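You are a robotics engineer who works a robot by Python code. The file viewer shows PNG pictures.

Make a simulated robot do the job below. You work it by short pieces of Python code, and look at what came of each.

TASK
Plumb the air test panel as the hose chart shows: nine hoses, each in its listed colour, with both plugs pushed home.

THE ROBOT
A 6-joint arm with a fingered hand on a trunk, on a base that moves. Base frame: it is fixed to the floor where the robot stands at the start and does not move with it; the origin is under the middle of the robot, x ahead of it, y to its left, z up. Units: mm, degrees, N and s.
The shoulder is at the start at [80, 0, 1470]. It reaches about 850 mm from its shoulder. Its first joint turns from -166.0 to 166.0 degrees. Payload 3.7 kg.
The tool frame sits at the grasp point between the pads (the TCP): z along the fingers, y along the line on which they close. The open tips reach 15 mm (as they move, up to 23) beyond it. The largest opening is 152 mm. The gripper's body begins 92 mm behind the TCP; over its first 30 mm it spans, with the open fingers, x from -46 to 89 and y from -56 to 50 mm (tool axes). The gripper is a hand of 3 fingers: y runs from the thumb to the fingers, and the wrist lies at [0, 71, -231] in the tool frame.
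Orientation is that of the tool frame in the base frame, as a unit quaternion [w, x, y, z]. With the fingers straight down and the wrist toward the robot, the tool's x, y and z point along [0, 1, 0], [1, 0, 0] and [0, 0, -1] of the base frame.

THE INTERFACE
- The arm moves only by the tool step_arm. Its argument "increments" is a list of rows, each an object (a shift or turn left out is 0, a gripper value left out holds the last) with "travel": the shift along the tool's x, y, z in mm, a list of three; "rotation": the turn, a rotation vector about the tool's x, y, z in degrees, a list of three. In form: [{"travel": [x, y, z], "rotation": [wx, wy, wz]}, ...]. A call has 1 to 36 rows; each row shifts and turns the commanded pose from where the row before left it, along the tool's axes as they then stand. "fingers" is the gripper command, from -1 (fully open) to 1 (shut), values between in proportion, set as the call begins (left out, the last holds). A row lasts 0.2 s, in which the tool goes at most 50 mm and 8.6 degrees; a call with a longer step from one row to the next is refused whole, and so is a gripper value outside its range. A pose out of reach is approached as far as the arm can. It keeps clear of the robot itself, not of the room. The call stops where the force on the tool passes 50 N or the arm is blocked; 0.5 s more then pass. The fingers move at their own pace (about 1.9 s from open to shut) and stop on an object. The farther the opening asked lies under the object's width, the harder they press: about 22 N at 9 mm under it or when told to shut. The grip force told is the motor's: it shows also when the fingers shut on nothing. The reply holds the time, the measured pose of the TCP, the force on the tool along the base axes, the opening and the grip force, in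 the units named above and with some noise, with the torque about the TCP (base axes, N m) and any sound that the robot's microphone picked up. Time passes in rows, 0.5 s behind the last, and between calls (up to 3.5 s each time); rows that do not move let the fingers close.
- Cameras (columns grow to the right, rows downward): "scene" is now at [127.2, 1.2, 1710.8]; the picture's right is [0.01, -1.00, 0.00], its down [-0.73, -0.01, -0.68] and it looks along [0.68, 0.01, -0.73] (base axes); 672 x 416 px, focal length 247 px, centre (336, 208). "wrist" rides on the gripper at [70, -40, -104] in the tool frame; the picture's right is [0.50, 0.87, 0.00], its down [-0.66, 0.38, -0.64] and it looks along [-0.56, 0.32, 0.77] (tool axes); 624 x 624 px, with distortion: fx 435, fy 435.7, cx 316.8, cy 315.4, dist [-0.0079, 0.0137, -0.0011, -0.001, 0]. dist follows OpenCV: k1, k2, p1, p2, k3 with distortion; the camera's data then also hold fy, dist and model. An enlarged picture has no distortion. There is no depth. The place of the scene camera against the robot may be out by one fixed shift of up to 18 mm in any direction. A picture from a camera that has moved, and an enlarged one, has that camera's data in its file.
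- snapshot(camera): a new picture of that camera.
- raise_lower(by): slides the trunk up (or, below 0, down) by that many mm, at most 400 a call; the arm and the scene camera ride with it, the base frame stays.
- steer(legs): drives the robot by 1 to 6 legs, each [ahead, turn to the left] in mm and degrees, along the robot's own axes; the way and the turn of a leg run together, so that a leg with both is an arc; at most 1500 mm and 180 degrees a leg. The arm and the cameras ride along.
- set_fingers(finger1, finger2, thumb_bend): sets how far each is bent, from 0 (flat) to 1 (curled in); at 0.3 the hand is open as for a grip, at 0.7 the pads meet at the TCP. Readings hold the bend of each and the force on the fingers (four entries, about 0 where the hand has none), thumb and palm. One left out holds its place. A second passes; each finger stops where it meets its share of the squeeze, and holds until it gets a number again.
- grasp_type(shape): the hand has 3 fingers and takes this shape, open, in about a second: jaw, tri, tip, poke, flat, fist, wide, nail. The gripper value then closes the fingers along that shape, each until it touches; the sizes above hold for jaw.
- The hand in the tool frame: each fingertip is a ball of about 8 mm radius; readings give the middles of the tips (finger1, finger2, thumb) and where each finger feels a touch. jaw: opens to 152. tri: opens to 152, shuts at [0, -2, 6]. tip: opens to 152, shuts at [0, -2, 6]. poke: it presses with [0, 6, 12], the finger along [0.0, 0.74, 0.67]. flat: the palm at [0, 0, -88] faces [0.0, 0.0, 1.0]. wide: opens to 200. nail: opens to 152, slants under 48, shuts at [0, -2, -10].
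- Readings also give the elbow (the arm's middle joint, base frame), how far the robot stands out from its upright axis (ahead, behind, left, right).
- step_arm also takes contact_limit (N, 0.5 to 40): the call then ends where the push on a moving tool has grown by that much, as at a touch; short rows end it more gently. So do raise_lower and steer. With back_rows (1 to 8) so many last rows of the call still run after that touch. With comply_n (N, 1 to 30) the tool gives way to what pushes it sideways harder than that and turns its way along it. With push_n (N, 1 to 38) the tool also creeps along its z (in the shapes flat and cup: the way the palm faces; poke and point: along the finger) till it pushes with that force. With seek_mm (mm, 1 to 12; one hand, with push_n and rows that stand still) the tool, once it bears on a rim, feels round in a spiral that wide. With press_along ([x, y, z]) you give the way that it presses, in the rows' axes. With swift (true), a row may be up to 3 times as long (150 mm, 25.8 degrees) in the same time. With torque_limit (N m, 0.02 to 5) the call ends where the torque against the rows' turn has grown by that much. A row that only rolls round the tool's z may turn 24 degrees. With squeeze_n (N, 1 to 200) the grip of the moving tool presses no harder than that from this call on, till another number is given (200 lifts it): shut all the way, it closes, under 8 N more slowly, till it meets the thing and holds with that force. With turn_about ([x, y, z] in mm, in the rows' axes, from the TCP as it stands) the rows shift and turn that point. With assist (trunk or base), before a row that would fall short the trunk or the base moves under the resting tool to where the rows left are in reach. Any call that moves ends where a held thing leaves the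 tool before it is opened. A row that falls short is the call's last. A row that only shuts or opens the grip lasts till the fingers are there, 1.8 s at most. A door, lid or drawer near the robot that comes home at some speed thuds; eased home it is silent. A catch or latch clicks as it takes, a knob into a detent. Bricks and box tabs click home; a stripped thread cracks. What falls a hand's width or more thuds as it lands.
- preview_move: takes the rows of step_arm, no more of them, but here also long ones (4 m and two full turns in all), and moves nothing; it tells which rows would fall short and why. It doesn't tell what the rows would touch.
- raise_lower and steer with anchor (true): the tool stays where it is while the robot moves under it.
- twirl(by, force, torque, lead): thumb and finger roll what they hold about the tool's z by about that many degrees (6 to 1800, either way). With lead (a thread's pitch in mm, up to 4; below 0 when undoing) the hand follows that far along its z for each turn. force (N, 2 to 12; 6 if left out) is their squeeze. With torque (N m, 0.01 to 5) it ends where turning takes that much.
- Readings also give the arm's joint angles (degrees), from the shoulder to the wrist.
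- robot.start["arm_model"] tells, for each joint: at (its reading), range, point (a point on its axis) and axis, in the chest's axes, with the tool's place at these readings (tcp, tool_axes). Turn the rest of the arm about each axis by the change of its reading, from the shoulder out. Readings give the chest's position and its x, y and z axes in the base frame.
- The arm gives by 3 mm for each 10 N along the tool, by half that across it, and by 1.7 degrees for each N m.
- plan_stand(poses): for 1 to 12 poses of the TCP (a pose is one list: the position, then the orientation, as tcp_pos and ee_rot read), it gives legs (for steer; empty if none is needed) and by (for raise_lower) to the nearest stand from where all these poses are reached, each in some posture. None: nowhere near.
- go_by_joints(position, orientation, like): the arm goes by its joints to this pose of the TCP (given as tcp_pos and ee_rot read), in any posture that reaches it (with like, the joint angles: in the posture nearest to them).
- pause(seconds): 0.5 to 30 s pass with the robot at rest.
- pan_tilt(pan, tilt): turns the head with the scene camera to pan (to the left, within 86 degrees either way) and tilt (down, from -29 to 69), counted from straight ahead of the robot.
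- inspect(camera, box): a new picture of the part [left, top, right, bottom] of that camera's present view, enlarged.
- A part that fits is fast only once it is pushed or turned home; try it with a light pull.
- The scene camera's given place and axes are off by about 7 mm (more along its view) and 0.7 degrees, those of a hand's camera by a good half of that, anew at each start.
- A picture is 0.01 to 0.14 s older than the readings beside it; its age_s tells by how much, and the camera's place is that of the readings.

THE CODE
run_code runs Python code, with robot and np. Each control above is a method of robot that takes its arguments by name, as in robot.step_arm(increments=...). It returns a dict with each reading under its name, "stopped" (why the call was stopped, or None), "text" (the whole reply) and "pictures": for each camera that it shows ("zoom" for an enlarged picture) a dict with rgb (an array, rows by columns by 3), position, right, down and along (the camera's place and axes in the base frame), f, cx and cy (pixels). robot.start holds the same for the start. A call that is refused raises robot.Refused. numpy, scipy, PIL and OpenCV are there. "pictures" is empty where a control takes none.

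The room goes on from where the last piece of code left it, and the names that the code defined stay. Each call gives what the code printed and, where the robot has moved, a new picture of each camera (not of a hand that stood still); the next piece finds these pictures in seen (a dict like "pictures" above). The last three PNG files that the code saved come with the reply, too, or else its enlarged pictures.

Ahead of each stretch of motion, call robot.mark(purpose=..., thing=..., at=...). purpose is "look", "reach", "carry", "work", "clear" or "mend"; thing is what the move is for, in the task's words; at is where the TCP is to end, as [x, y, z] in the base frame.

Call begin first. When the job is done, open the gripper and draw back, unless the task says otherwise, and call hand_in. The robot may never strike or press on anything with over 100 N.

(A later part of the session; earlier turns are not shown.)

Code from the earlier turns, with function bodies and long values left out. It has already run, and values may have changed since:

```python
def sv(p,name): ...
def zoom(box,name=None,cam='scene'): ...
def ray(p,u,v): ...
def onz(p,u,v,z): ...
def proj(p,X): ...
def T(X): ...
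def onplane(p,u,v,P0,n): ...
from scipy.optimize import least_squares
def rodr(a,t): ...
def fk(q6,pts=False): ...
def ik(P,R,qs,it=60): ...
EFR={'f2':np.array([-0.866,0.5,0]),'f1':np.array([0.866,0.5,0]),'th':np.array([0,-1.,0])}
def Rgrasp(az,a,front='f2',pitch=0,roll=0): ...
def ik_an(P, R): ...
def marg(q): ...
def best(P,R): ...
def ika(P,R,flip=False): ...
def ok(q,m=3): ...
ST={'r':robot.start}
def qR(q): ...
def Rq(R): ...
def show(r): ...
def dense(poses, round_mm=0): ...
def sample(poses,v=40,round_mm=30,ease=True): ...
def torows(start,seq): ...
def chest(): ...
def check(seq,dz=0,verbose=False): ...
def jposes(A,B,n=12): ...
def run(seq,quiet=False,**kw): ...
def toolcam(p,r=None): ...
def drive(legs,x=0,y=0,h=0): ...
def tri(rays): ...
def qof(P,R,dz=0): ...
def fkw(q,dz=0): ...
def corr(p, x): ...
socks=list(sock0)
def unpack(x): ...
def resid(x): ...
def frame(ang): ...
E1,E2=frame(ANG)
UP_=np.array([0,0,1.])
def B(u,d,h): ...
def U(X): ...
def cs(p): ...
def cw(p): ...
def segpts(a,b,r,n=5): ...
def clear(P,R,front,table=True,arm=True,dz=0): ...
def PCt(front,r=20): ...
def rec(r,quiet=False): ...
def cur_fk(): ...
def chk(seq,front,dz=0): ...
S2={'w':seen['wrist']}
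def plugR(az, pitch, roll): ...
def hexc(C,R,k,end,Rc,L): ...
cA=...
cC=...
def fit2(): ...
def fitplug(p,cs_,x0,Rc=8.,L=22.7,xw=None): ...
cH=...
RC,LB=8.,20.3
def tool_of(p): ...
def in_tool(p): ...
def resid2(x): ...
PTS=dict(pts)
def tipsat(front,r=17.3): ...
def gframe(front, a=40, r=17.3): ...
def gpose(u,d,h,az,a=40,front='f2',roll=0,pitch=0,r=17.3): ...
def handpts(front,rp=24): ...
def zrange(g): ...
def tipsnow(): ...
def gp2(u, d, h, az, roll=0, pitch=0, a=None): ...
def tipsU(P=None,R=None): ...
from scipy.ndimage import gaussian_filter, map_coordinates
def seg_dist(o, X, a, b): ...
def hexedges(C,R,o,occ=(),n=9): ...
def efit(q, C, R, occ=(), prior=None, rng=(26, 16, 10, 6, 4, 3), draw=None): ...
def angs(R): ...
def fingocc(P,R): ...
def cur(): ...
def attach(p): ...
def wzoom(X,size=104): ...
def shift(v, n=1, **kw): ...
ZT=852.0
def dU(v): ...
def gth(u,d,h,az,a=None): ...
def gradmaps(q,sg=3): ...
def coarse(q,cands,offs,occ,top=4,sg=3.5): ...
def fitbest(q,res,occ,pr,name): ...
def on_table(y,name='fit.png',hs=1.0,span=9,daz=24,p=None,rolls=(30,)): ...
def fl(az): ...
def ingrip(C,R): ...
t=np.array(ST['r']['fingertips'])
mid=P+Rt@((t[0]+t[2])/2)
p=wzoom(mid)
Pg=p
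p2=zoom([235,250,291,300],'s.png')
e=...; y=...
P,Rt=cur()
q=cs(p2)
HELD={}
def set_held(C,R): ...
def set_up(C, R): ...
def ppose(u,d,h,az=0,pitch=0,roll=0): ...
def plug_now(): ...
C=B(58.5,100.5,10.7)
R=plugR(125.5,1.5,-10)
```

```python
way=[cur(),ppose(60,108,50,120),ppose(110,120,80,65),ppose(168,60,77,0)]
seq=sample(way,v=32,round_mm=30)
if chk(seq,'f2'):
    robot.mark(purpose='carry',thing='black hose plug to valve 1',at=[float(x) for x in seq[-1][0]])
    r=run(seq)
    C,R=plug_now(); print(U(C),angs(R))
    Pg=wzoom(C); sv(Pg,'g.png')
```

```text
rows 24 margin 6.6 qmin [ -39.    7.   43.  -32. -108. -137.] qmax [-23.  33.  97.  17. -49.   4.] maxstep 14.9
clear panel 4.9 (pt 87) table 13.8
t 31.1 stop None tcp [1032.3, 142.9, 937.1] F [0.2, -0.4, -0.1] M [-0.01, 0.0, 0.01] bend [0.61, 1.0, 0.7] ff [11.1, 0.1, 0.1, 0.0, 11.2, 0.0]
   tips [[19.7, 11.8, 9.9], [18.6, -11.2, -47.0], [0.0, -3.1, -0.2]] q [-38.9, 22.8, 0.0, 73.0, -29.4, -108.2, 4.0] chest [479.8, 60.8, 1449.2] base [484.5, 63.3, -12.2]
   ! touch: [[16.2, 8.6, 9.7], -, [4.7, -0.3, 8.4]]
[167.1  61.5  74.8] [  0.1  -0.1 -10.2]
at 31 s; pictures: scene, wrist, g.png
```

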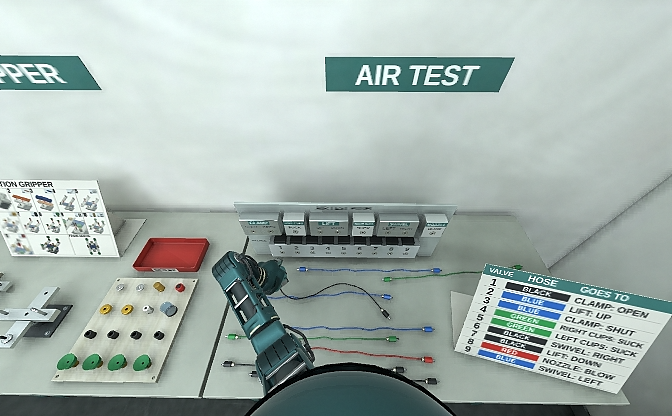

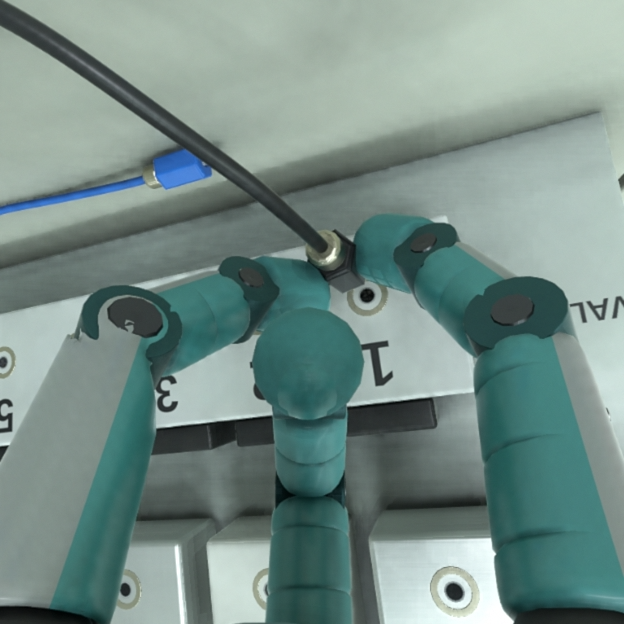

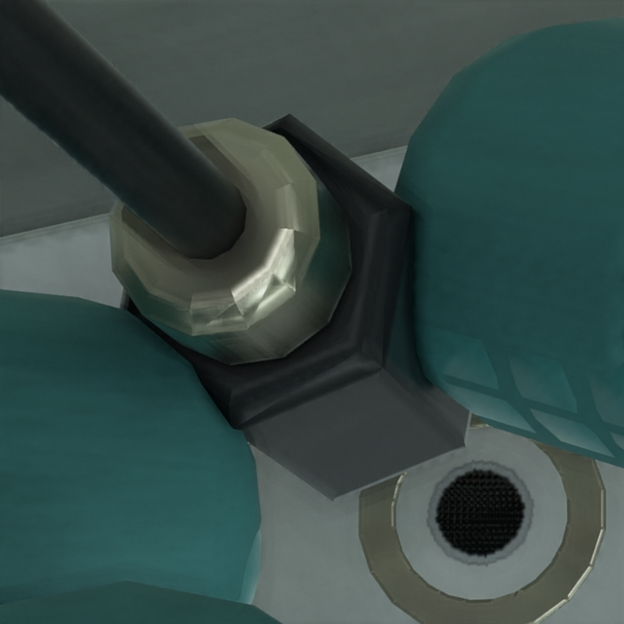

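```python
C0,R0_=plug_now()
y,e=fitplug(Pg,[(5,-1,290,114),(0,-1,412,207),(1,-1,381,368),(2,-1,240,429),(3,-1,121,302),(1,1,466,445),(2,1,335,497)],np.r_[U(C0),angs(R0_)],RC,LB); print(y,e)
C,R,inl=efit(cw(Pg),B(*y[:3]),plugR(*y[3:]),fingocc(*cur()),None,rng=(6,4,3),draw='fit.png'); print(U(C),angs(R),inl); ingrip(C,R)
SU={k:U(PTS[k]) for k in socks}
for k in SU: SU[k][1]=0
def find_sock(k,size=60,show=None):
    X=B(*SU[k]); uv=proj(cw(attach(S2['w'])),X)
    if not(8<uv[0]<616 and 8<uv[1]<616): return None
    p=wzoom(X,104); q=cw(p); uv=proj(q,X)
    g=gaussian_filter(p['rgb'].astype(float).mean(2),2)
    dist=np.linalg.norm(X-q['position']); rpx=2.6*q['f']/dist
    from scipy.ndimage import label
    best=None
    for th in (25,35,50):
        lb,n=label(g<th)
        for i in range(1,n+1):
            yy,xx=np.nonzero(lb==i)
            if not 0.35<len(xx)/(np.pi*rpx**2)<2.5: continue
            c=np.array([xx.mean(),yy.mean()]); ev=np.linalg.eigvalsh(np.cov(xx,yy)); fill=len(xx)/(4*np.pi*np.sqrt(ev.prod()))
            if fill<.96 or ev[0]/ev[1]<.3 or np.linalg.norm(c-uv)>4*rpx: continue
            t=np.radians(np.arange(0,360,20)); ring=proj(q,onplane(q,*c,B(0,0,0),E2)+4.6*(np.cos(t)[:,None]*E1+np.sin(t)[:,None]*UP_))
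            v=map_coordinates(g,[ring[:,1],ring[:,0]],order=1,mode='nearest')
            if np.median(v)>g[lb==i].mean()+40: best=(c,len(xx),v.min()/np.median(v))
    if show: sv(p,show)
    return None if best is None else (p,best[0],best[1],best[2])
SO=[]
for k in socks:
    s_=find_sock(k)
    if s_: 
        X=U(onplane(cw(s_[0]),*s_[1],B(0,0,0),E2)); print(k,X,X-SU[k],s_[2],round(s_[3],2)); SO.append((k,s_[0],s_[1]))
```

```text
[167.   61.2  74.7   0.6   2.   -9.4] 7.1442932980315215
[167.6  58.9  74.3] [  0.1   2.8 -11.4] 0.8461538461538461
in grip: centre [10.7 10.7 -2.2] yaw 25.2 pitch 4.4 roll -10.9  tips along axis [-5.5, -11.8] radial [14.0, 13.7]
V1 [169.9   0.   76.1] [ 1.6  0.  -0.5] 5786 0.88
OPEN [152.8   0.  202.6] [1.9 0.  0.6] 7663 0.96
UP [314.5   0.  202.5] [2.5 0.  0.6] 3888 0.65
at 31 s; pictures: fit.png
```

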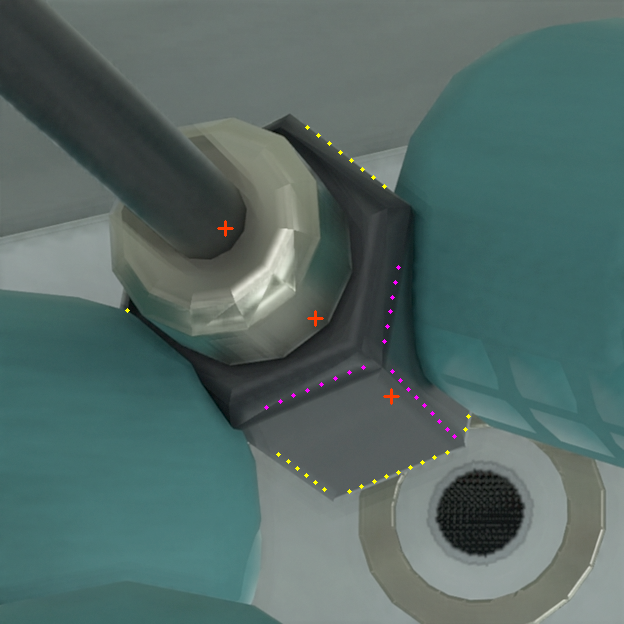

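```python
NUT=[5.7,-10.3,5.7,-16.5]
def nutedges(C,R,o,occ=(),nut=None):
    r1,x1,r2,x2=nut or NUT
    ol=R.T@(o-C); ph=np.arctan2(ol[2],ol[1]); Lc=[];D=[]
    for t in np.radians(np.arange(-80,81,10)):
        a=ph+t; Lc.append([x1,r1*np.cos(a),r1*np.sin(a)]); D.append([0,-np.sin(a),np.cos(a)])
    for t in np.radians(list(range(100,150,10))+list(range(220,261,10))):
        a=ph+t; Lc.append([x2,r2*np.cos(a),r2*np.sin(a)]); D.append([0,-np.sin(a),np.cos(a)])
    Lc=np.array(Lc);D=np.array(D); keep=np.ones(len(Lc),bool); X=C+Lc@R.T
    for a,b,rad in occ: keep&=seg_dist(o,X,a,b)>rad
    return Lc[keep],D[keep],keep
def edgesearch(q,uv,t,rg):
    im=np.log(q['rgb'].astype(float)+25); g=np.stack([gaussian_filter(im[...,c],1.2) for c in range(3)]); nn=np.c_[-t[:,1],t[:,0]]
    ss=np.arange(-rg,rg+.1,.5); Pn=uv[:,None,:]+ss[None,:,None]*nn[:,None,:]
    V=np.stack([map_coordinates(g[c],[Pn[...,1],Pn[...,0]],order=1,mode='nearest') for c in range(3)])
    G=np.sqrt((np.gradient(V,axis=2)**2).sum(0))*np.exp(-.5*(ss/rg)**2); return uv+ss[G.argmax(1)][:,None]*nn,nn
cal=[]
for (p_,cc),x in ((cA[0],[55,58,8,100,0,-30]),(cC[0],[47,132,8,90,0,30]),(cC[1],[47,132,8,90,0,-30]),(cH,[54,333,8,90,0,30])):
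    y_,_=fitplug(p_,cc,x,RC,LB); q=cw(p_); C_,R_,i_=efit(q,B(*y_[:3]),plugR(*y_[3:]),(),lambda C,R:[angs(R)[1]/.3],rng=(4,3)); cal.append((q,C_,R_)); print(U(C_),angs(R_),i_)
nut=list(NUT)
for rg in (14,8,5,4):
    T_=[]
    for q,C_,R_ in cal:
        Lc,D,_=nutedges(C_,R_,q['position'],nut=nut); uv=proj(q,C_+Lc@R_.T); t=proj(q,C_+(Lc+.1*D)@R_.T)-uv; t/=np.linalg.norm(t,axis=1)[:,None]; T_.append(edgesearch(q,uv,t,rg))
    def res(x): return np.concatenate([((proj(q,C_+nutedges(C_,R_,q['position'],nut=list(x))[0]@R_.T)-tg_)*nn).sum(1) for (q,C_,R_),(tg_,nn) in zip(cal,T_)])
    s=least_squares(res,nut,loss='cauchy',f_scale=2); nut=list(s.x); print(np.round(nut,2).tolist(),np.median(np.abs(s.fun)))
NUT=nut
_hexedges=hexedges
def hexedges(C,R,o,occ=(),n=9):
    Lc,D,sil=_hexedges(C,R,o,occ,n); L2_,D2,_=nutedges(C,R,o,occ)
    if n<9: L2_,D2=L2_[::2],D2[::2]
    return np.vstack([Lc,L2_]),np.vstack([D,D2]),np.r_[sil,np.ones(len(L2_),bool)]
C,R,inl=efit(cw(Pg),C,R,fingocc(*cur()),None,rng=(10,6,4,3),draw='fit.png'); print(U(C),angs(R),inl); ingrip(C,R)
```

```text
[55.1 58.7  7.3] [101.2  -0.1 -29.6] 0.8679245283018868
[ 45.9 134.8   7.9] [91.7 -0.2 30.6] 0.9629629629629629
[ 42.4 133.1   6.6] [ 90.9  -0.1 -30.5] 1.0
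[ 52.9 334.5   8. ] [89.7 -0.  30.2] 0.9818181818181818
[4.79, -8.35, 4.82, -18.53] 3.5294036264714483
[4.53, -7.88, 5.07, -18.26] 1.8911081095460855
[4.43, -7.7, 5.07, -18.28] 1.3102639221203738
[4.35, -7.49, 5.07, -18.27] 1.2405534395543028
[167.9  58.7  74.3] [ -1.5   3.1 -12. ] 0.76
in grip: centre [11.  10.6 -2.1] yaw 23.6 pitch 4.6 roll -11.4  tips along axis [-6.1, -11.7] radial [14.1, 13.8]
at 31 s; pictures: fit.png
```

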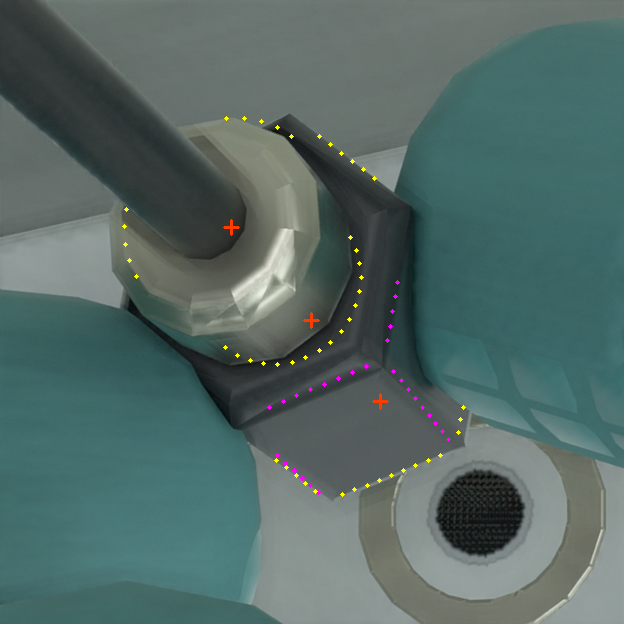

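```python
nut=[5.7,-12.7,5.6,-17.5]
for rg in (10,6,4,4):
    T_=[]
    for q,C_,R_ in cal:
        Lc,D,_=nutedges(C_,R_,q['position'],nut=nut); uv=proj(q,C_+Lc@R_.T); t=proj(q,C_+(Lc+.1*D)@R_.T)-uv; t/=np.linalg.norm(t,axis=1)[:,None]; T_.append(edgesearch(q,uv,t,rg))
    s=least_squares(res,nut,loss='cauchy',f_scale=2); nut=list(s.x); print(np.round(nut,2).tolist(),np.median(np.abs(s.fun)))
NUT=nut
efit(*cal[0],(),None,rng=(3,),draw='fit0.png')
C,R,inl=efit(cw(Pg),B(167.6,58.9,74.3),plugR(0.1,2.8,-11.4),fingocc(*cur()),None,rng=(10,6,4,3),draw='fit.png'); print(U(C),angs(R),inl); ingrip(C,R)
```

```text
[5.17, -12.31, 5.05, -18.3] 1.2302786029337516
[5.17, -12.31, 5.09, -18.25] 1.0010381571911544
[5.16, -12.31, 5.11, -18.2] 0.9463048403438861
[5.16, -12.3, 5.1, -18.22] 1.014011799783563
[166.9  63.2  75.3] [ -0.    1.3 -11.1] 0.9622641509433962
in grip: centre [ 6.5  9.5 -1.2] yaw 25.0 pitch 2.9 roll -10.6  tips along axis [-1.2, -7.7] radial [13.4, 13.3]
at 31 s; pictures: fit0.png, fit.png
```

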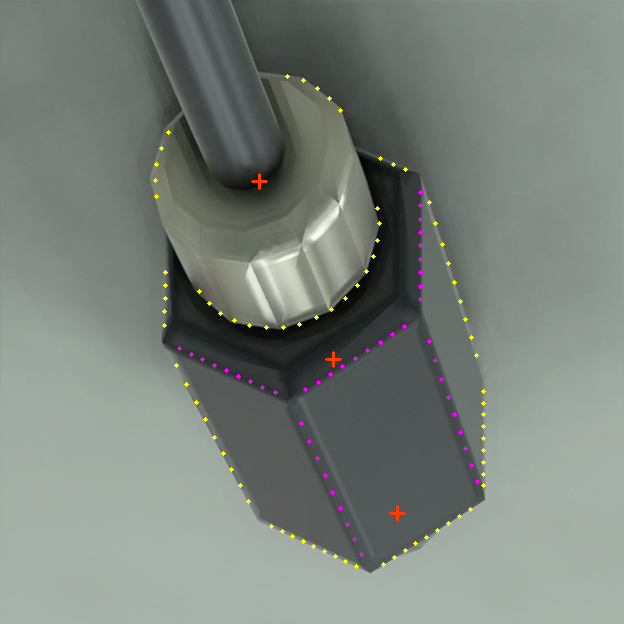

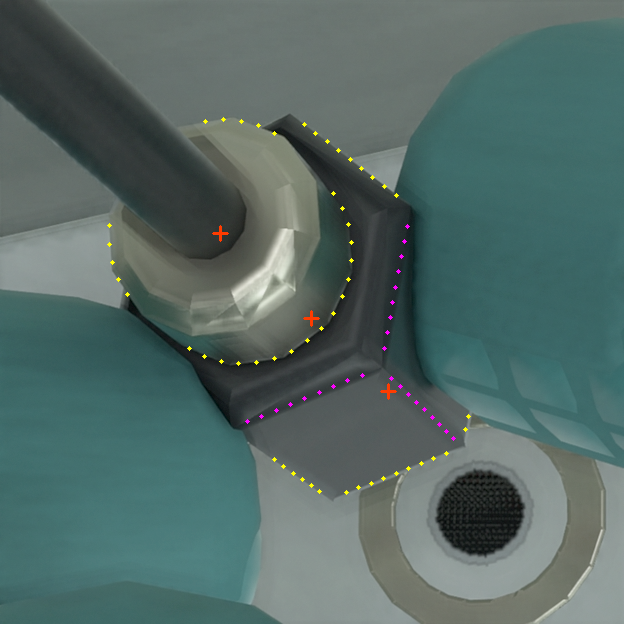

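```python
set_held(C,R)
g=ppose(169.3,28,76.4)
seq=sample([cur(),ppose(169.3,45,76.4),g],v=20,round_mm=8)
chk(seq,'f2')
robot.mark(purpose='carry',thing='black hose plug to valve 1',at=[float(x) for x in g[0]])
r=run(seq)
def held_fit(name='fit.png',rng=(10,6,4,3)):
    C,R=plug_now(); p=wzoom(C-R[:,0]*3)
    C,R,inl=efit(cw(p),C,R,fingocc(*cur()),None,rng=rng,draw=name); print('held',U(C),angs(R),'inl %.2f'%inl); ingrip(C,R); return C,R,inl
C,R,inl=held_fit()
def socks_seen(add=True):
    out={}
    for k in socks:
        s_=find_sock(k)
        if s_ and s_[3]>.75:
            X=U(onplane(cw(s_[0]),*s_[1],B(0,0,0),E2)); print(k,X,X-SU[k],s_[2],round(s_[3],2)); out[k]=X
            if add: SO.append((k,s_[0],s_[1]))
    return out
socks_seen()
```

```text
rows 4 margin 7.2 qmin [ -38.   24.   64.  -29. -108.    2.] qmax [ -35.   29.   72.  -29. -105.    3.] maxstep 3.2
clear panel 24.1 (pt 13) table 66.7
t 32.4 stop None tcp [1066.9, 131.7, 938.5] F [-0.2, -0.2, 0.4] M [-0.04, -0.01, -0.02] bend [0.61, 1.0, 0.7] ff [11.2, 0.0, 0.0, 0.0, 11.2, 0.1]
   tips [[19.7, 11.8, 9.9], [18.6, -11.2, -47.0], [0.0, -3.1, -0.2]] q [-35.4, 28.7, 0.0, 64.0, -28.7, -104.5, 2.0] chest [479.7, 60.6, 1449.2] base [484.5, 63.3, -12.2]
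   ! touch: [[16.6, 8.8, 10.0], -, [5.9, -0.1, 9.1]]
held [169.7  28.   76.9] [  0.2   0.6 -11.2] inl 0.92
in grip: centre [ 6.2  9.5 -1. ] yaw 25.2 pitch 3.4 roll -11.0  tips along axis [-1.0, -7.5] radial [13.4, 13.3]
V4 [336.8   0.   76.3] [ 3.   0.  -0.4] 3629 0.99
at 32 s; pictures: scene, wrist, fit.png
```

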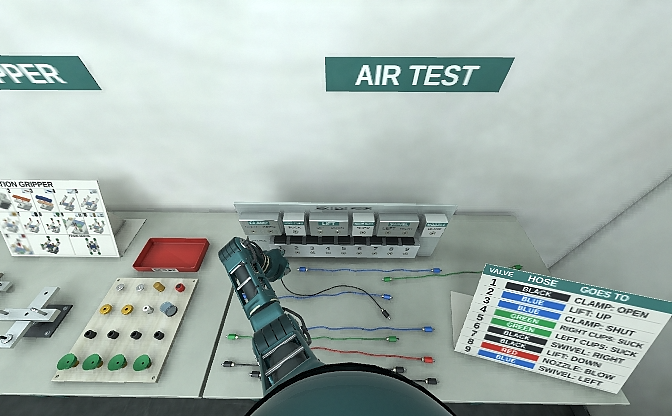

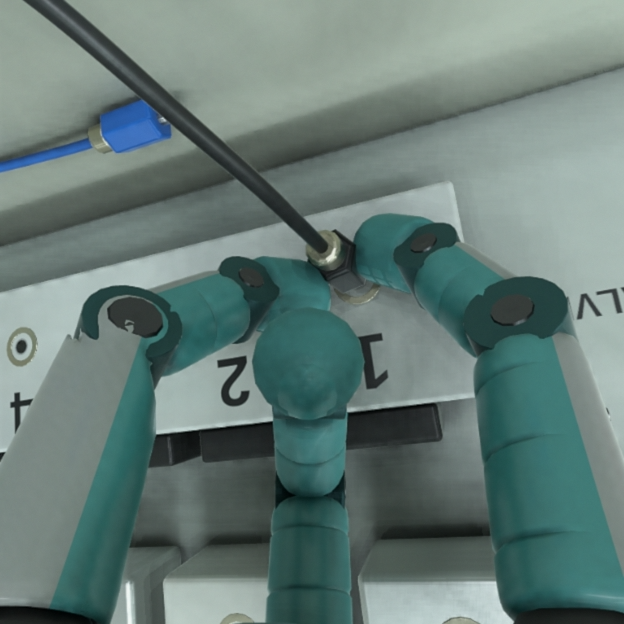

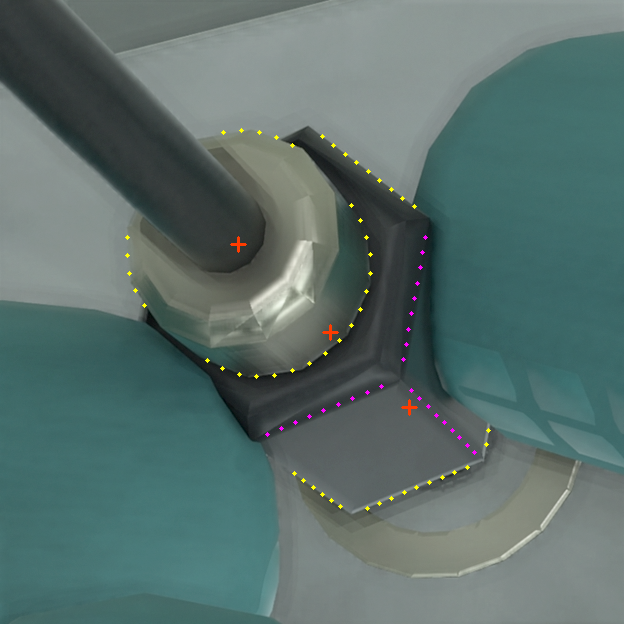

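```python
set_held(C,R)
g0=ppose(169.8,24,76.4); g1=ppose(169.8,8,76.4)
seq=sample([cur(),g0,g1],v=1.6,round_mm=2,ease=False)
robot.mark(purpose='work',thing='push black plug home in valve 1',at=[float(x) for x in ppose(169.8,11.3,76.4)[0]])
r=run(seq,contact_limit=10); print(r['text'])
def FU(r,key='ft_force'): F=np.array(r[key]); return np.array([F@E1,-F@E2,F[2]])
print(FU(r),U(plug_now()[0]))
C,R,inl=held_fit(rng=(16,10,6,4,3))
```

```text
t 35.6 stop stopped in row 13: the force on the tool changed by as much as was asked; the commanded pose now lies on the row's line, as far along as the tool got tcp [1078.7, 128.5, 937.2] F [-2.6, 2.0, -1.2] M [0.05, 0.02, 0.07] bend [0.6, 1.0, 0.71] ff [12.1, 0.1, 0.1, 0.1, 10.5, 0.0]
   tips [[20.8, 12.8, 10.2], [18.6, -11.2, -47.0], [-0.7, -2.2, -0.4]] q [-34.2, 32.1, 0.0, 58.2, -28.0, -102.7, 1.6] chest [477.8, 61.8, 1449.3] base [484.6, 63.3, -12.3]
   ! touch: [[15.9, 10.0, 9.8], -, [5.3, 0.9, 7.2]]
STOPPED stopped in row 13: the force on the tool changed by as much as was asked; the commanded pose now lies on the row's line, as far along as the tool got
time_s: 35.6
tcp_pos: [1078.7, 128.5, 937.2]
ee_rot: [0.331, 0.491, 0.804, 0.059]
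ft_force: [-2.6, 2.0, -1.2]
moment: [0.05, 0.02, 0.07]
finger_gap: 12.2
finger_force: 11.4
shape: fingers
bend: [0.6, 1.0, 0.71]
finger forces: [12.1, 0.1, 0.1, 0.1, 10.5, 0.0]
fingertips: [[20.8, 12.8, 10.2], [18.6, -11.2, -47.0], [-0.7, -2.2, -0.4]]
touch: [[15.9, 10.0, 9.8], -, [5.3, 0.9, 7.2]]
joint angles: [-34.2, 32.1, 0.0, 58.2, -28.0, -102.7, 1.6]
elbow: [751.4, 118.5, 1177.1]
joints allow a turn about the tool's z of: [170.0, -160.0]
trunk travel left (down, up): [-810.0, 30.0]
robot x, y, heading: [484.6, 63.3, -12.3]
stands out: [589.0, 268.0, 327.0, 304.0]
chest position: [477.8, 61.8, 1449.3]
chest axes: [[0.9765, -0.2156, 0.001], [0.2156, 0.9765, -0.0003], [-0.0009, 0.0005, 1.0]]
head pan, tilt: [0.7, 47.2]
stopped in row 13: the force on the tool changed by as much as was asked; the commanded pose now lies on the row's line, as far along as the tool got
[-1.4  3.  -1.2] [169.   16.1  76. ]
held [168.8  17.1  76. ] [ -2.4   0.1 -12.6] inl 0.87
in grip: centre [ 5.3  9.2 -1. ] yaw 22.6 pitch 4.2 roll -12.2  tips along axis [-0.4, -5.1] radial [14.7, 14.1]
at 36 s; pictures: scene, wrist, fit.png
```

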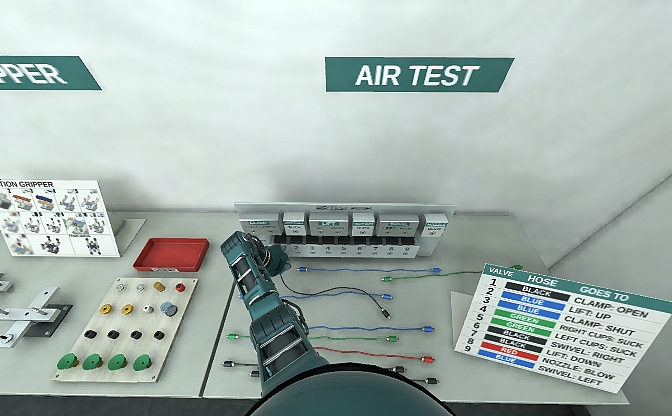

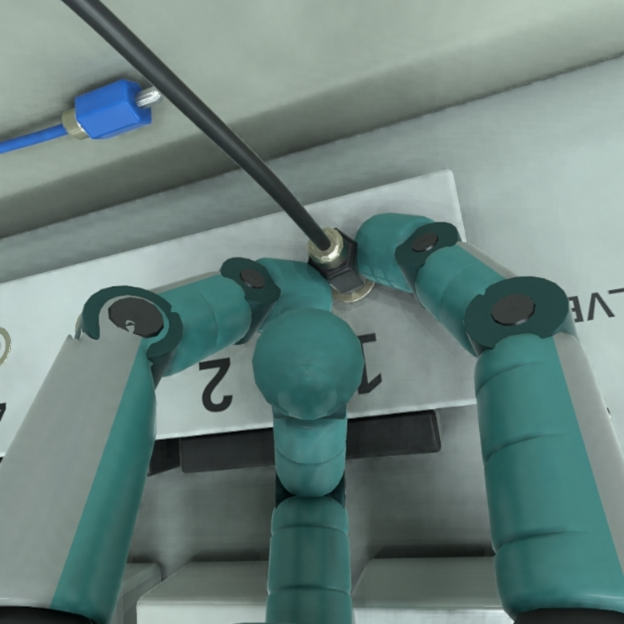

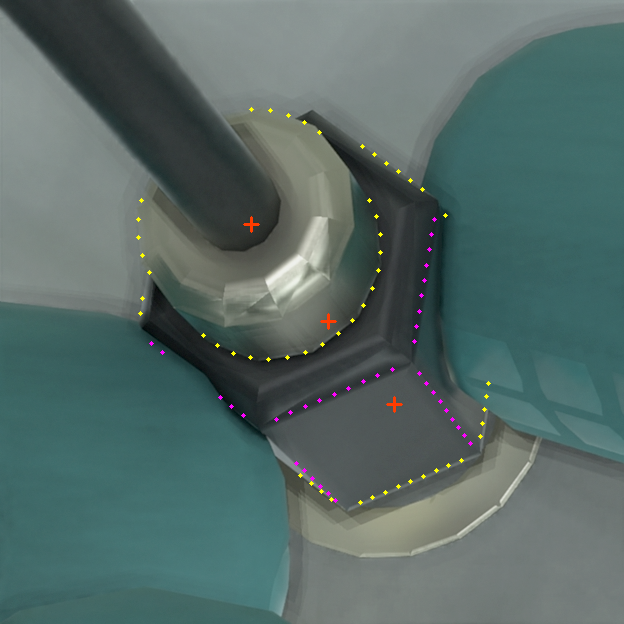

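```python
Cb,Rb,pb=on_table([241,28,90],name='b.png',span=7,daz=9)
q=cw(pb)
print([ (x,proj(q,Cb+Rb[:,0]*x).round()) for x in (10,16,18,20,22)])
p=zoom([255,230,311,270],'s.png')
```

```text
plug [238.2  32.1   8.8] [91.9  1.8 30.6] inliers 0.78 score 0.67
[(10, array([438., 224.])), (16, array([523., 192.])), (18, array([552., 182.])), (20, array([581., 171.])), (22, array([610., 160.]))]
at 36 s; pictures: b.png, s.png
```

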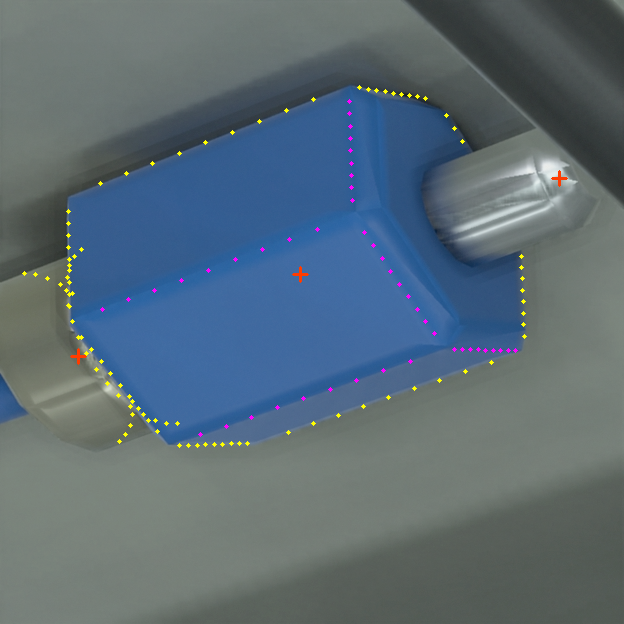

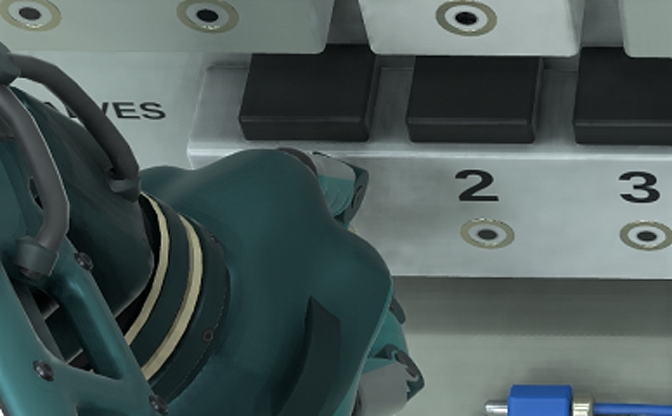

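```python
r=shift((0.4,-12,0.3),10,contact_limit=14); print(FU(r),U(plug_now()[0])); print([l for l in r['text'].split('\n') if l.split(':')[0] not in r])
C,R,inl=held_fit(rng=(20,12,8,4,3))
```

```text
t 37.9 stop None tcp [1084.1, 126.3, 937.7] F [-11.0, 4.4, 1.0] M [0.06, 0.12, 0.21] bend [0.6, 1.0, 0.71] ff [15.7, 0.0, 0.0, 0.1, 10.6, 0.0]
   tips [[20.8, 12.8, 10.2], [18.6, -11.2, -47.0], [0.5, -1.7, -0.1]] q [-33.6, 33.5, 0.0, 55.5, -28.1, -101.3, 1.5] chest [477.1, 62.8, 1448.7] base [484.5, 63.3, -12.2]
   ! touch: [[17.6, 9.2, 12.0], -, [4.7, 1.5, 7.3]]
[-1.9 11.7  1. ] [169.5   9.5  75.8]
[]
held [170.1   8.2  75. ] [ -1.9   1.3 -13.3] inl 0.63
in grip: centre [ 7.7  9.6 -1.8] yaw 22.9 pitch 5.4 roll -12.8  tips along axis [-2.7, -7.4] radial [15.2, 13.1]
at 38 s; pictures: scene, wrist, fit.png
```

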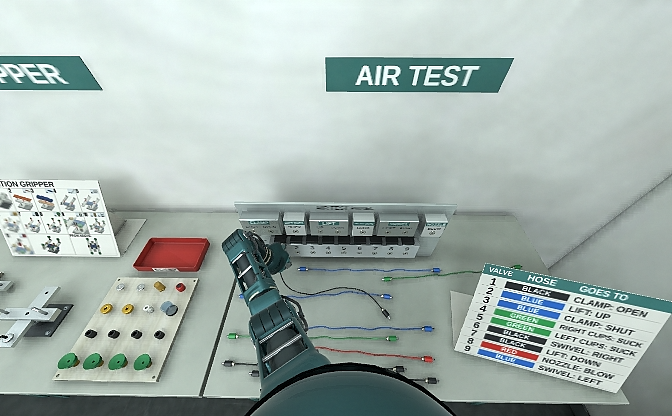

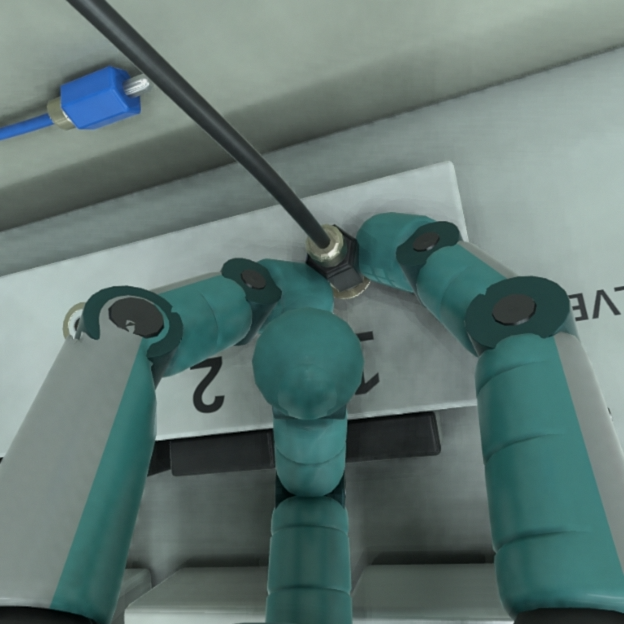

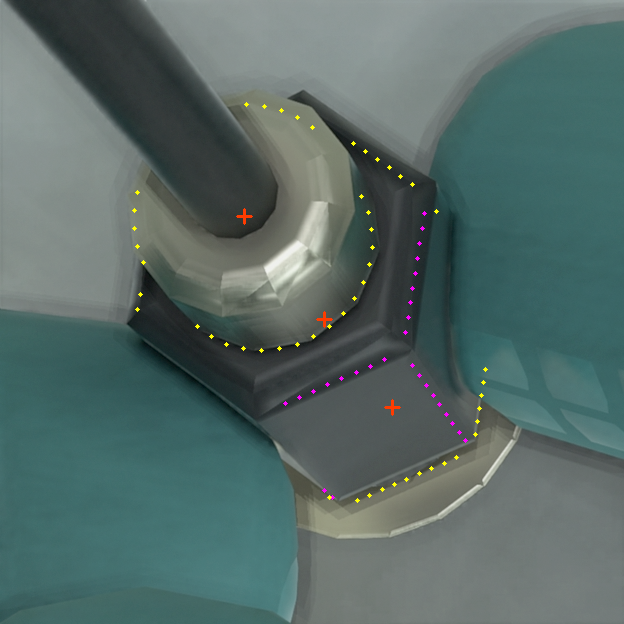

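```python
C0,R0_=plug_now(); p=wzoom(C0-R0_[:,0]*3)
y,e=fitplug(p,[(5,-1,303,90),(0,-1,436,180),(1,-1,414,352),(2,-1,258,414),(3,-1,127,322),(1,1,474,441),(2,1,339,499)],np.r_[U(C0),angs(R0_)],RC,LB); print(y,e)
C,R,inl=efit(cw(p),B(*y[:3]),plugR(*y[3:]),fingocc(*cur()),None,rng=(6,4,3),draw='fit.png'); print(U(C),angs(R),inl); ingrip(C,R)
print(tipsU())
q=cw(p)
for uv in ((299,526),(360,538),(430,521),(485,482),(519,431)):
    print(U(onplane(q,*uv,B(0,1.2,0),E2)))
q=cw(Pg)
for uv in ((359,510),(605,512),(380,585),(575,595),(485,427),(397,510),(568,510),(436,512),(525,512)):
    print(U(onplane(q,*uv,B(0,1.2,0),E2)))
print(ST['r']['text'])
```

```text
[168.8  14.2  76.3  -3.2  -0.7 -13.9] 1.8035668610323212
[168.9  14.   76.2] [ -3.   -0.6 -13.9] 0.8461538461538461
in grip: centre [ 1.8  8.2 -0.9] yaw 21.9 pitch 3.5 roll -13.4  tips along axis [3.0, -1.7] radial [14.4, 12.9]
[[155.   10.3  72.9]
 [178.7  16.1  84.4]]
[174.7   1.2  84.2]
[171.3   1.2  85.5]
[167.3   1.2  85.3]
[164.    1.2  83.7]
[161.7   1.2  81.3]
[178.9   1.2  74.5]
[160.4   1.2  78.1]
[178.1   1.2  80.5]
[163.6   1.2  83.8]
[168.3   1.2  70. ]
[176.    1.2  75. ]
[163.1   1.2  77.4]
[173.    1.2  75.7]
[166.3   1.2  77. ]
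time_s: 37.9
tcp_pos: [1084.1, 126.3, 937.7]
ee_rot: [0.33, 0.49, 0.805, 0.058]
ft_force: [-11.0, 4.4, 1.0]
moment: [0.06, 0.12, 0.21]
finger_gap: 12.4
finger_force: 13.1
shape: fingers
bend: [0.6, 1.0, 0.71]
finger forces: [15.7, 0.0, 0.0, 0.1, 10.6, 0.0]
fingertips: [[20.8, 12.8, 10.2], [18.6, -11.2, -47.0], [0.5, -1.7, -0.1]]
touch: [[17.6, 9.2, 12.0], -, [4.7, 1.5, 7.3]]
joint angles: [-33.6, 33.5, 0.0, 55.5, -28.1, -101.3, 1.5]
elbow: [757.9, 121.6, 1183.7]
joints allow a turn about the tool's z of: [170.0, -160.0]
trunk travel left (down, up): [-810.0, 30.0]
robot x, y, heading: [484.5, 63.3, -12.2]
stands out: [595.0, 268.0, 327.0, 304.0]
chest position: [477.1, 62.8, 1448.7]
chest axes: [[0.9765, -0.2154, 0.0022], [0.2154, 0.9765, -0.0005], [-0.0021, 0.001, 1.0]]
head pan, tilt: [0.7, 47.2]
at 38 s; pictures: fit.png
```

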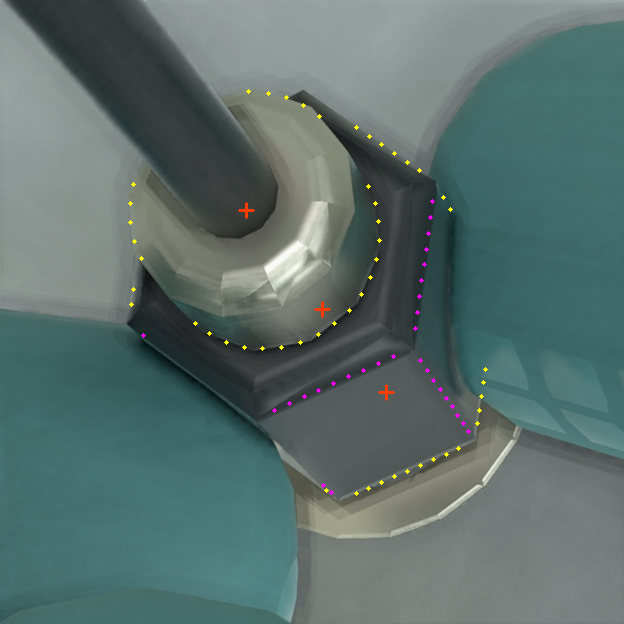

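```python
set_held(C,R); CP,RP=C.copy(),R.copy()
robot.mark(purpose='work',thing='black plug in valve 1: ease off, move the tips behind its shoulder',at=[float(x) for x in gpose(169,30,76.3,0,a=42)[0]])
r=shift((0.7,4.5,-0.3),2); print(FU(r),U(plug_now()[0]))
r=rec(robot.set_fingers(finger1=0.585,thumb_bend=0.605)); print(FU(r),tipsU())
def in_socket(k,name='fit.png',d0=13):
    S=B(*SU[k]); C=S-E2*d0; p=wzoom(C); q=cw(p); occ=fingocc(*cur())
    offs=np.array([dU((a,b,c)) for a in np.arange(-2,2.1,.4) for b in np.arange(-4,6.1,1) for c in np.arange(-2,2.1,.4)])
    res=coarse(q,[(C,plugR(az,pi,ro)) for az in(-4,0,4) for pi in(-3,0,3) for ro in range(0,60,10)],offs,occ)
    C,R,inl,sc=fitbest(q,res,occ,None,name); print('in socket',U(C),angs(R),'inl %.2f sc %.2f'%(inl,sc),'pin at face',U(C+R[:,0]*(U(C)[1]-SU[k][1]))-SU[k]); return C,R,p
for k in SU: SU[k]=SU[k]+np.array([1.3,1.2,0.]) 
SU['V1']=np.array([169.7,1.2,76.3])
C,R,p=in_socket('V1')
```

```text
t 38.5 stop None tcp [1084.0, 126.2, 937.8] F [-4.8, 4.3, -1.0] M [0.05, 0.06, 0.14] bend [0.6, 1.0, 0.71] ff [13.2, 0.1, 0.0, 0.0, 9.0, 0.0]
   tips [[20.8, 12.8, 10.2], [18.6, -11.2, -47.0], [0.5, -1.7, -0.1]] q [-33.6, 33.0, 0.0, 56.7, -28.1, -101.7, 1.3] chest [478.5, 61.9, 1449.8] base [484.5, 63.3, -12.2]
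   ! touch: [[17.2, 10.3, 10.6], -, [5.0, 2.2, 7.6]]
[-3.1  5.6 -1. ] [169.6  14.   77.3]
t 39.8 stop None tcp [1086.2, 125.1, 938.5] F [-3.0, 2.0, 0.2] M [0.05, 0.07, 0.08] bend [0.57, 1.0, 0.61] ff [3.3, 0.0, 0.0, 0.0, 0.0, 0.0]
   tips [[27.0, 16.2, 9.4], [18.6, -11.2, -47.0], [-0.2, -21.1, 0.6]] q [-33.7, 33.0, 0.0, 56.7, -28.3, -101.6, 1.8] chest [478.6, 60.4, 1449.5] base [484.5, 63.3, -12.2]
   ! touch: [[25.3, 19.5, 19.3], -, -]
[-1.3  3.4  0.2] [[149.7   9.8  73.8]
 [193.8  25.7  77.7]]
in socket [170.2  14.   77.2] [ 1.4 -0.7 47.1] inl 0.85 sc 0.71 pin at face [0.2 0.  0.7]
at 40 s; pictures: scene, wrist, fit.png
```

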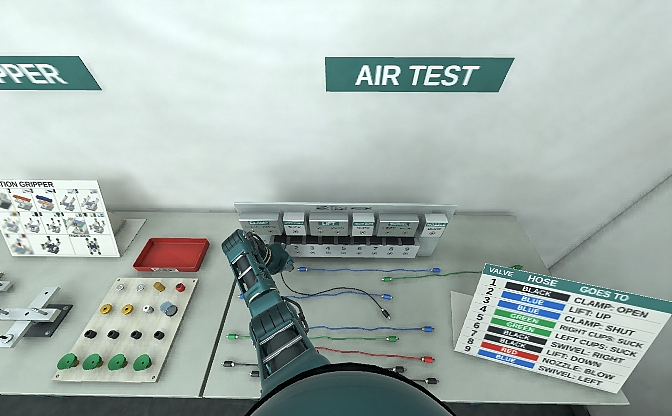

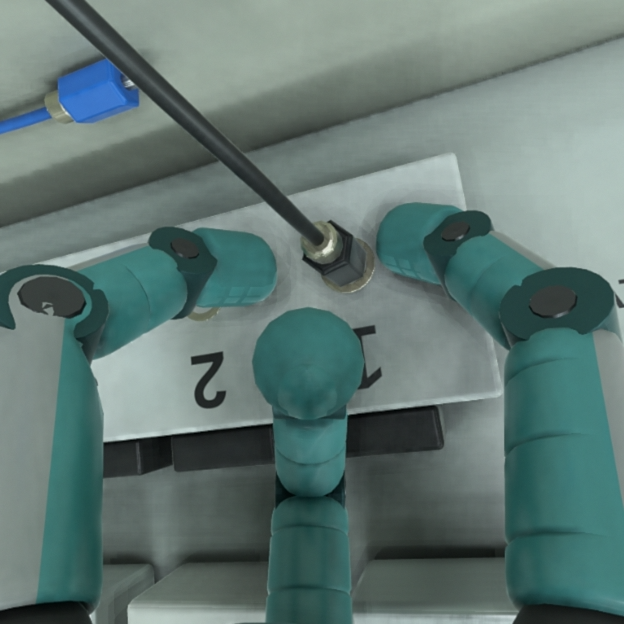

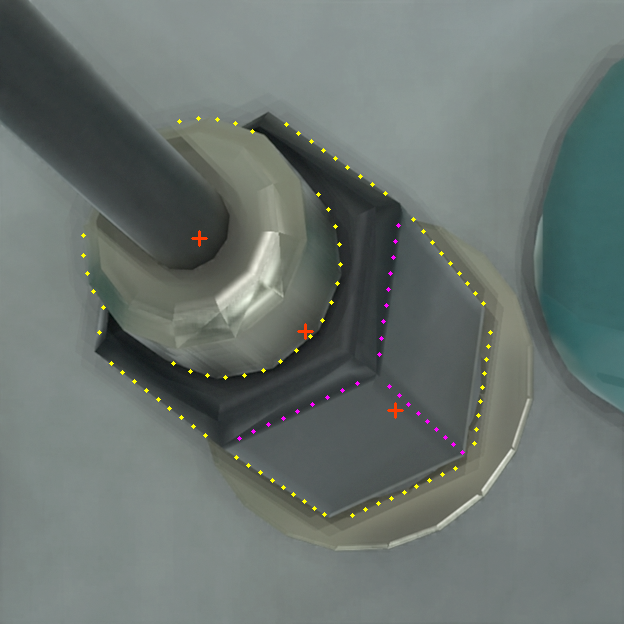

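```python
def tipsat(front,r=16.5):
    return EFR['f1']*r+[0,0,9.3],np.array([0,-r,0.3])
def gpose(u,d,h,az,a=42,front='f2',roll=0,pitch=0,r=16.3):
    c,G=gframe(front,a,r); R=plugR(az,pitch,roll)@G.T
    return B(u,d,h)-R@c,R
for k in SU: SU[k][1]=1.9
yP=U(C)
g=gpose(yP[0],yP[1]+16,yP[2],0,r=14.3)
P,Rt=cur()
seq=sample([cur(),(P+dU((-2,9,0)),Rt),g],v=25,round_mm=6)
for s_ in seq: print(tipsU(*s_).round().tolist())
check(seq); print([round(clear(*s_,'f2')[0][0],1) for s_ in seq])
r=run(seq); print(tipsU())
C,R,p=in_socket('V1',d0=12)
c,G=gframe('f2',42,14.3); P,Rt=cur(); print(U(P+Rt@c)-U(C))
```

```text
[[148.0, 19.0, 74.0], [192.0, 34.0, 78.0]]
[[147.0, 22.0, 74.0], [192.0, 34.0, 77.0]]
[[145.0, 25.0, 74.0], [191.0, 34.0, 76.0]]
[[145.0, 28.0, 75.0], [191.0, 33.0, 76.0]]
[[144.0, 31.0, 75.0], [191.0, 33.0, 75.0]]
[[143.0, 34.0, 75.0], [190.0, 32.0, 75.0]]
[[143.0, 36.0, 75.0], [190.0, 31.0, 74.0]]
[[143.0, 38.0, 75.0], [189.0, 31.0, 73.0]]
[[143.0, 39.0, 75.0], [189.0, 31.0, 73.0]]
rows 9 margin 12.3 qmin [ -34.   17.   60.  -29. -103.  -31.] qmax [-27.  31.  82. -24. -86.   1.] maxstep 4.8
[np.float64(12.7), np.float64(15.0), np.float64(17.4), np.float64(19.9), np.float64(20.8), np.float64(21.1), np.float64(21.2), np.float64(21.3), np.float64(21.3)]
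t 41.9 stop None tcp [1075.0, 136.1, 936.7] F [0.3, 0.7, 0.1] M [0.01, 0.01, -0.03] bend [0.58, 1.0, 0.61] ff [0.0, 0.0, 0.0, 0.0, 0.0, 0.0]
   tips [[27.0, 15.7, 6.8], [18.6, -11.2, -47.0], [-0.3, -20.4, -0.4]] q [-27.3, 17.1, 0.0, 81.4, -23.9, -85.9, -31.2] chest [478.9, 60.5, 1449.2] base [484.5, 63.3, -12.2]
[[143.7  39.6  76.6]
 [188.4  29.8  74. ]]
in socket [170.9  13.8  77. ] [-1.2 -0.9 46.4] inl 0.84 sc 0.61 pin at face [1.4 0.  0.5]
[-1.  14.7 -0.2]
at 42 s; pictures: scene, wrist, fit.png
```

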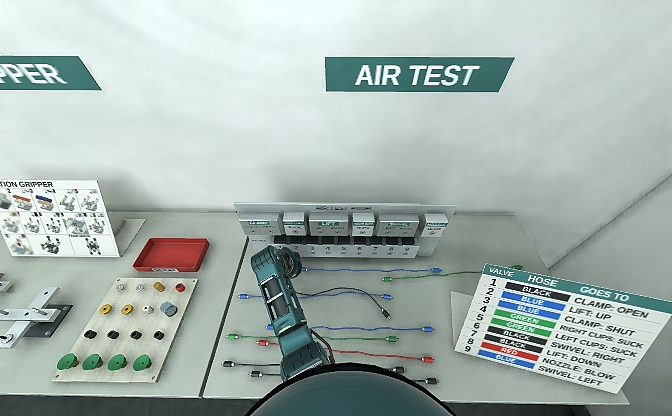

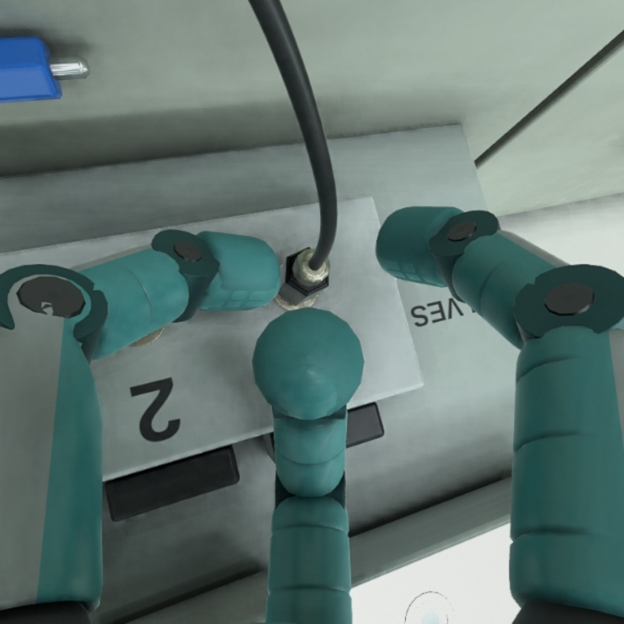

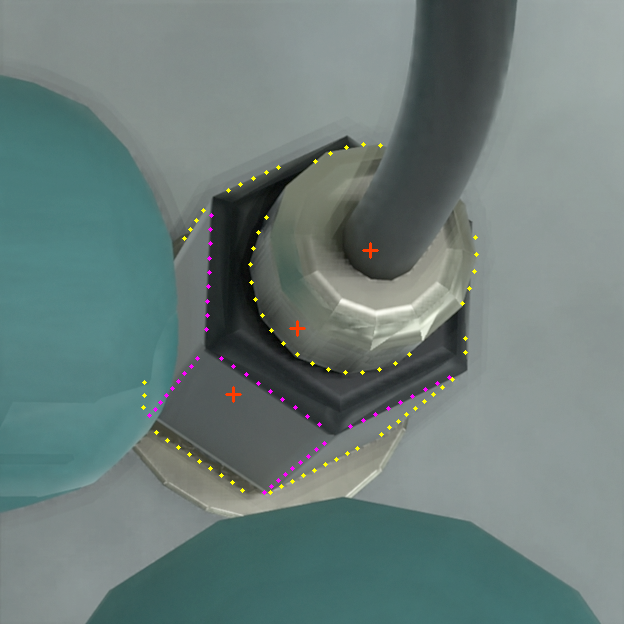

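```python
def extra(r): return [l for l in r['text'].split('\n') if l.split(':')[0] not in r and not l.startswith('stopped')]
r=rec(robot.set_fingers(finger1=0.72,thumb_bend=0.628)); print(FU(r),tipsU(),extra(r))
C,R,p=in_socket('V1',d0=12,name='a.png')
```

```text
t 43.2 stop None tcp [1074.2, 138.4, 936.2] F [-1.2, 4.7, -0.1] M [0.02, 0.01, 0.05] bend [0.69, 1.0, 0.63] ff [5.2, 0.0, 0.1, 0.0, 1.8, 0.0]
   tips [[8.7, 5.8, 6.4], [18.6, -11.2, -47.0], [-0.1, -16.7, -0.8]] q [-27.4, 17.0, 0.0, 81.5, -23.9, -86.0, -31.1] chest [478.7, 60.9, 1449.0] base [484.5, 63.3, -12.2]
   ! touch: [[4.9, 0.3, 9.2], -, [1.8, -12.4, 4.8]]
[-4.3  2.2 -0.1] [[159.4  28.9  79.1]
 [184.4  30.7  75.8]] []
in socket [170.9  11.3  76.9] [ 5.4  0.5 48.6] inl 0.61 sc 0.47 pin at face [0.3 0.  0.7]
at 43 s; pictures: scene, wrist, a.png
```

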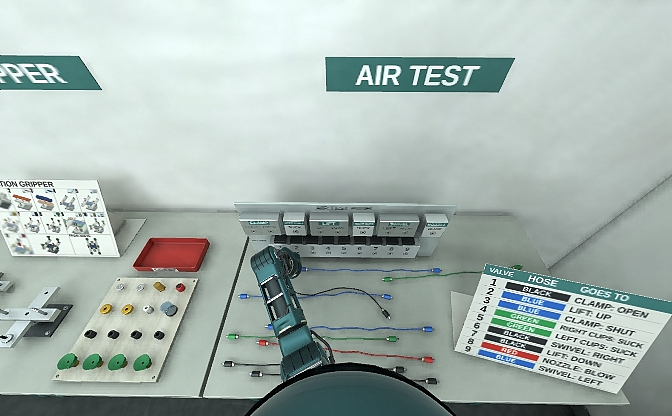

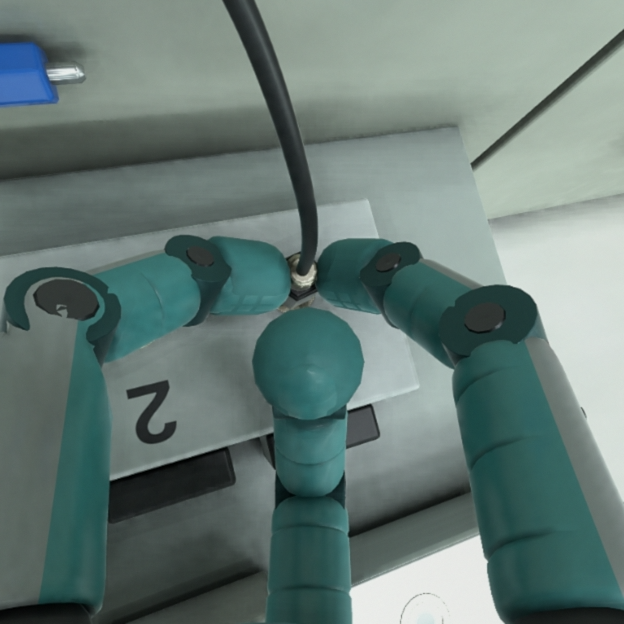

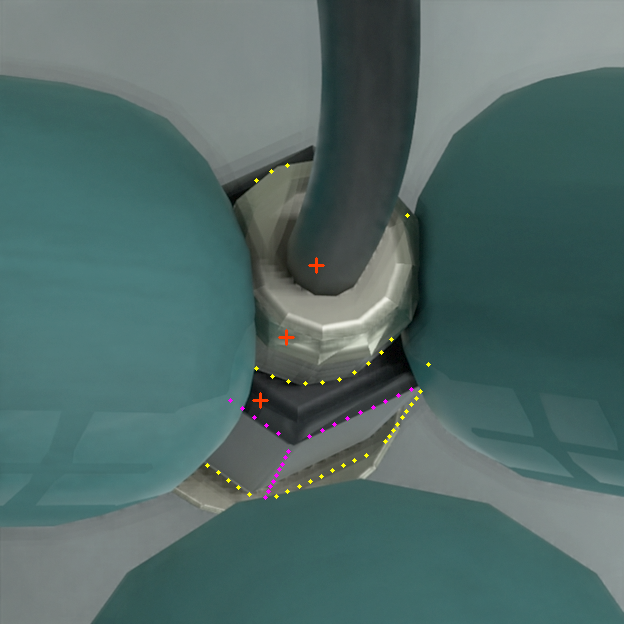

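```python
r=rec(robot.set_fingers(thumb_bend=0.65)); print(FU(r,'mean force'),tipsU(),extra(r))
```

```text
t 44.1 stop None tcp [1071.1, 135.3, 934.1] F [-5.7, -1.2, 0.5] M [-0.02, 0.06, -0.07] bend [0.67, 1.0, 0.66] ff [12.5, 0.0, 0.1, 0.0, 19.3, 0.1]
   tips [[11.4, 7.7, 7.2], [18.6, -11.2, -47.0], [-0.2, -10.2, -0.9]] q [-27.3, 16.7, 0.0, 81.6, -24.0, -86.4, -31.1] chest [478.8, 60.9, 1450.4] base [484.4, 63.3, -12.3]
   ! touch: [[8.7, 1.5, 6.2], -, [3.1, -7.0, 7.2]]
[ 0.3  4.2 -0.3] [[159.7  32.4  76.9]
 [182.4  32.   78.1]] []
at 44 s; pictures: scene, wrist
```

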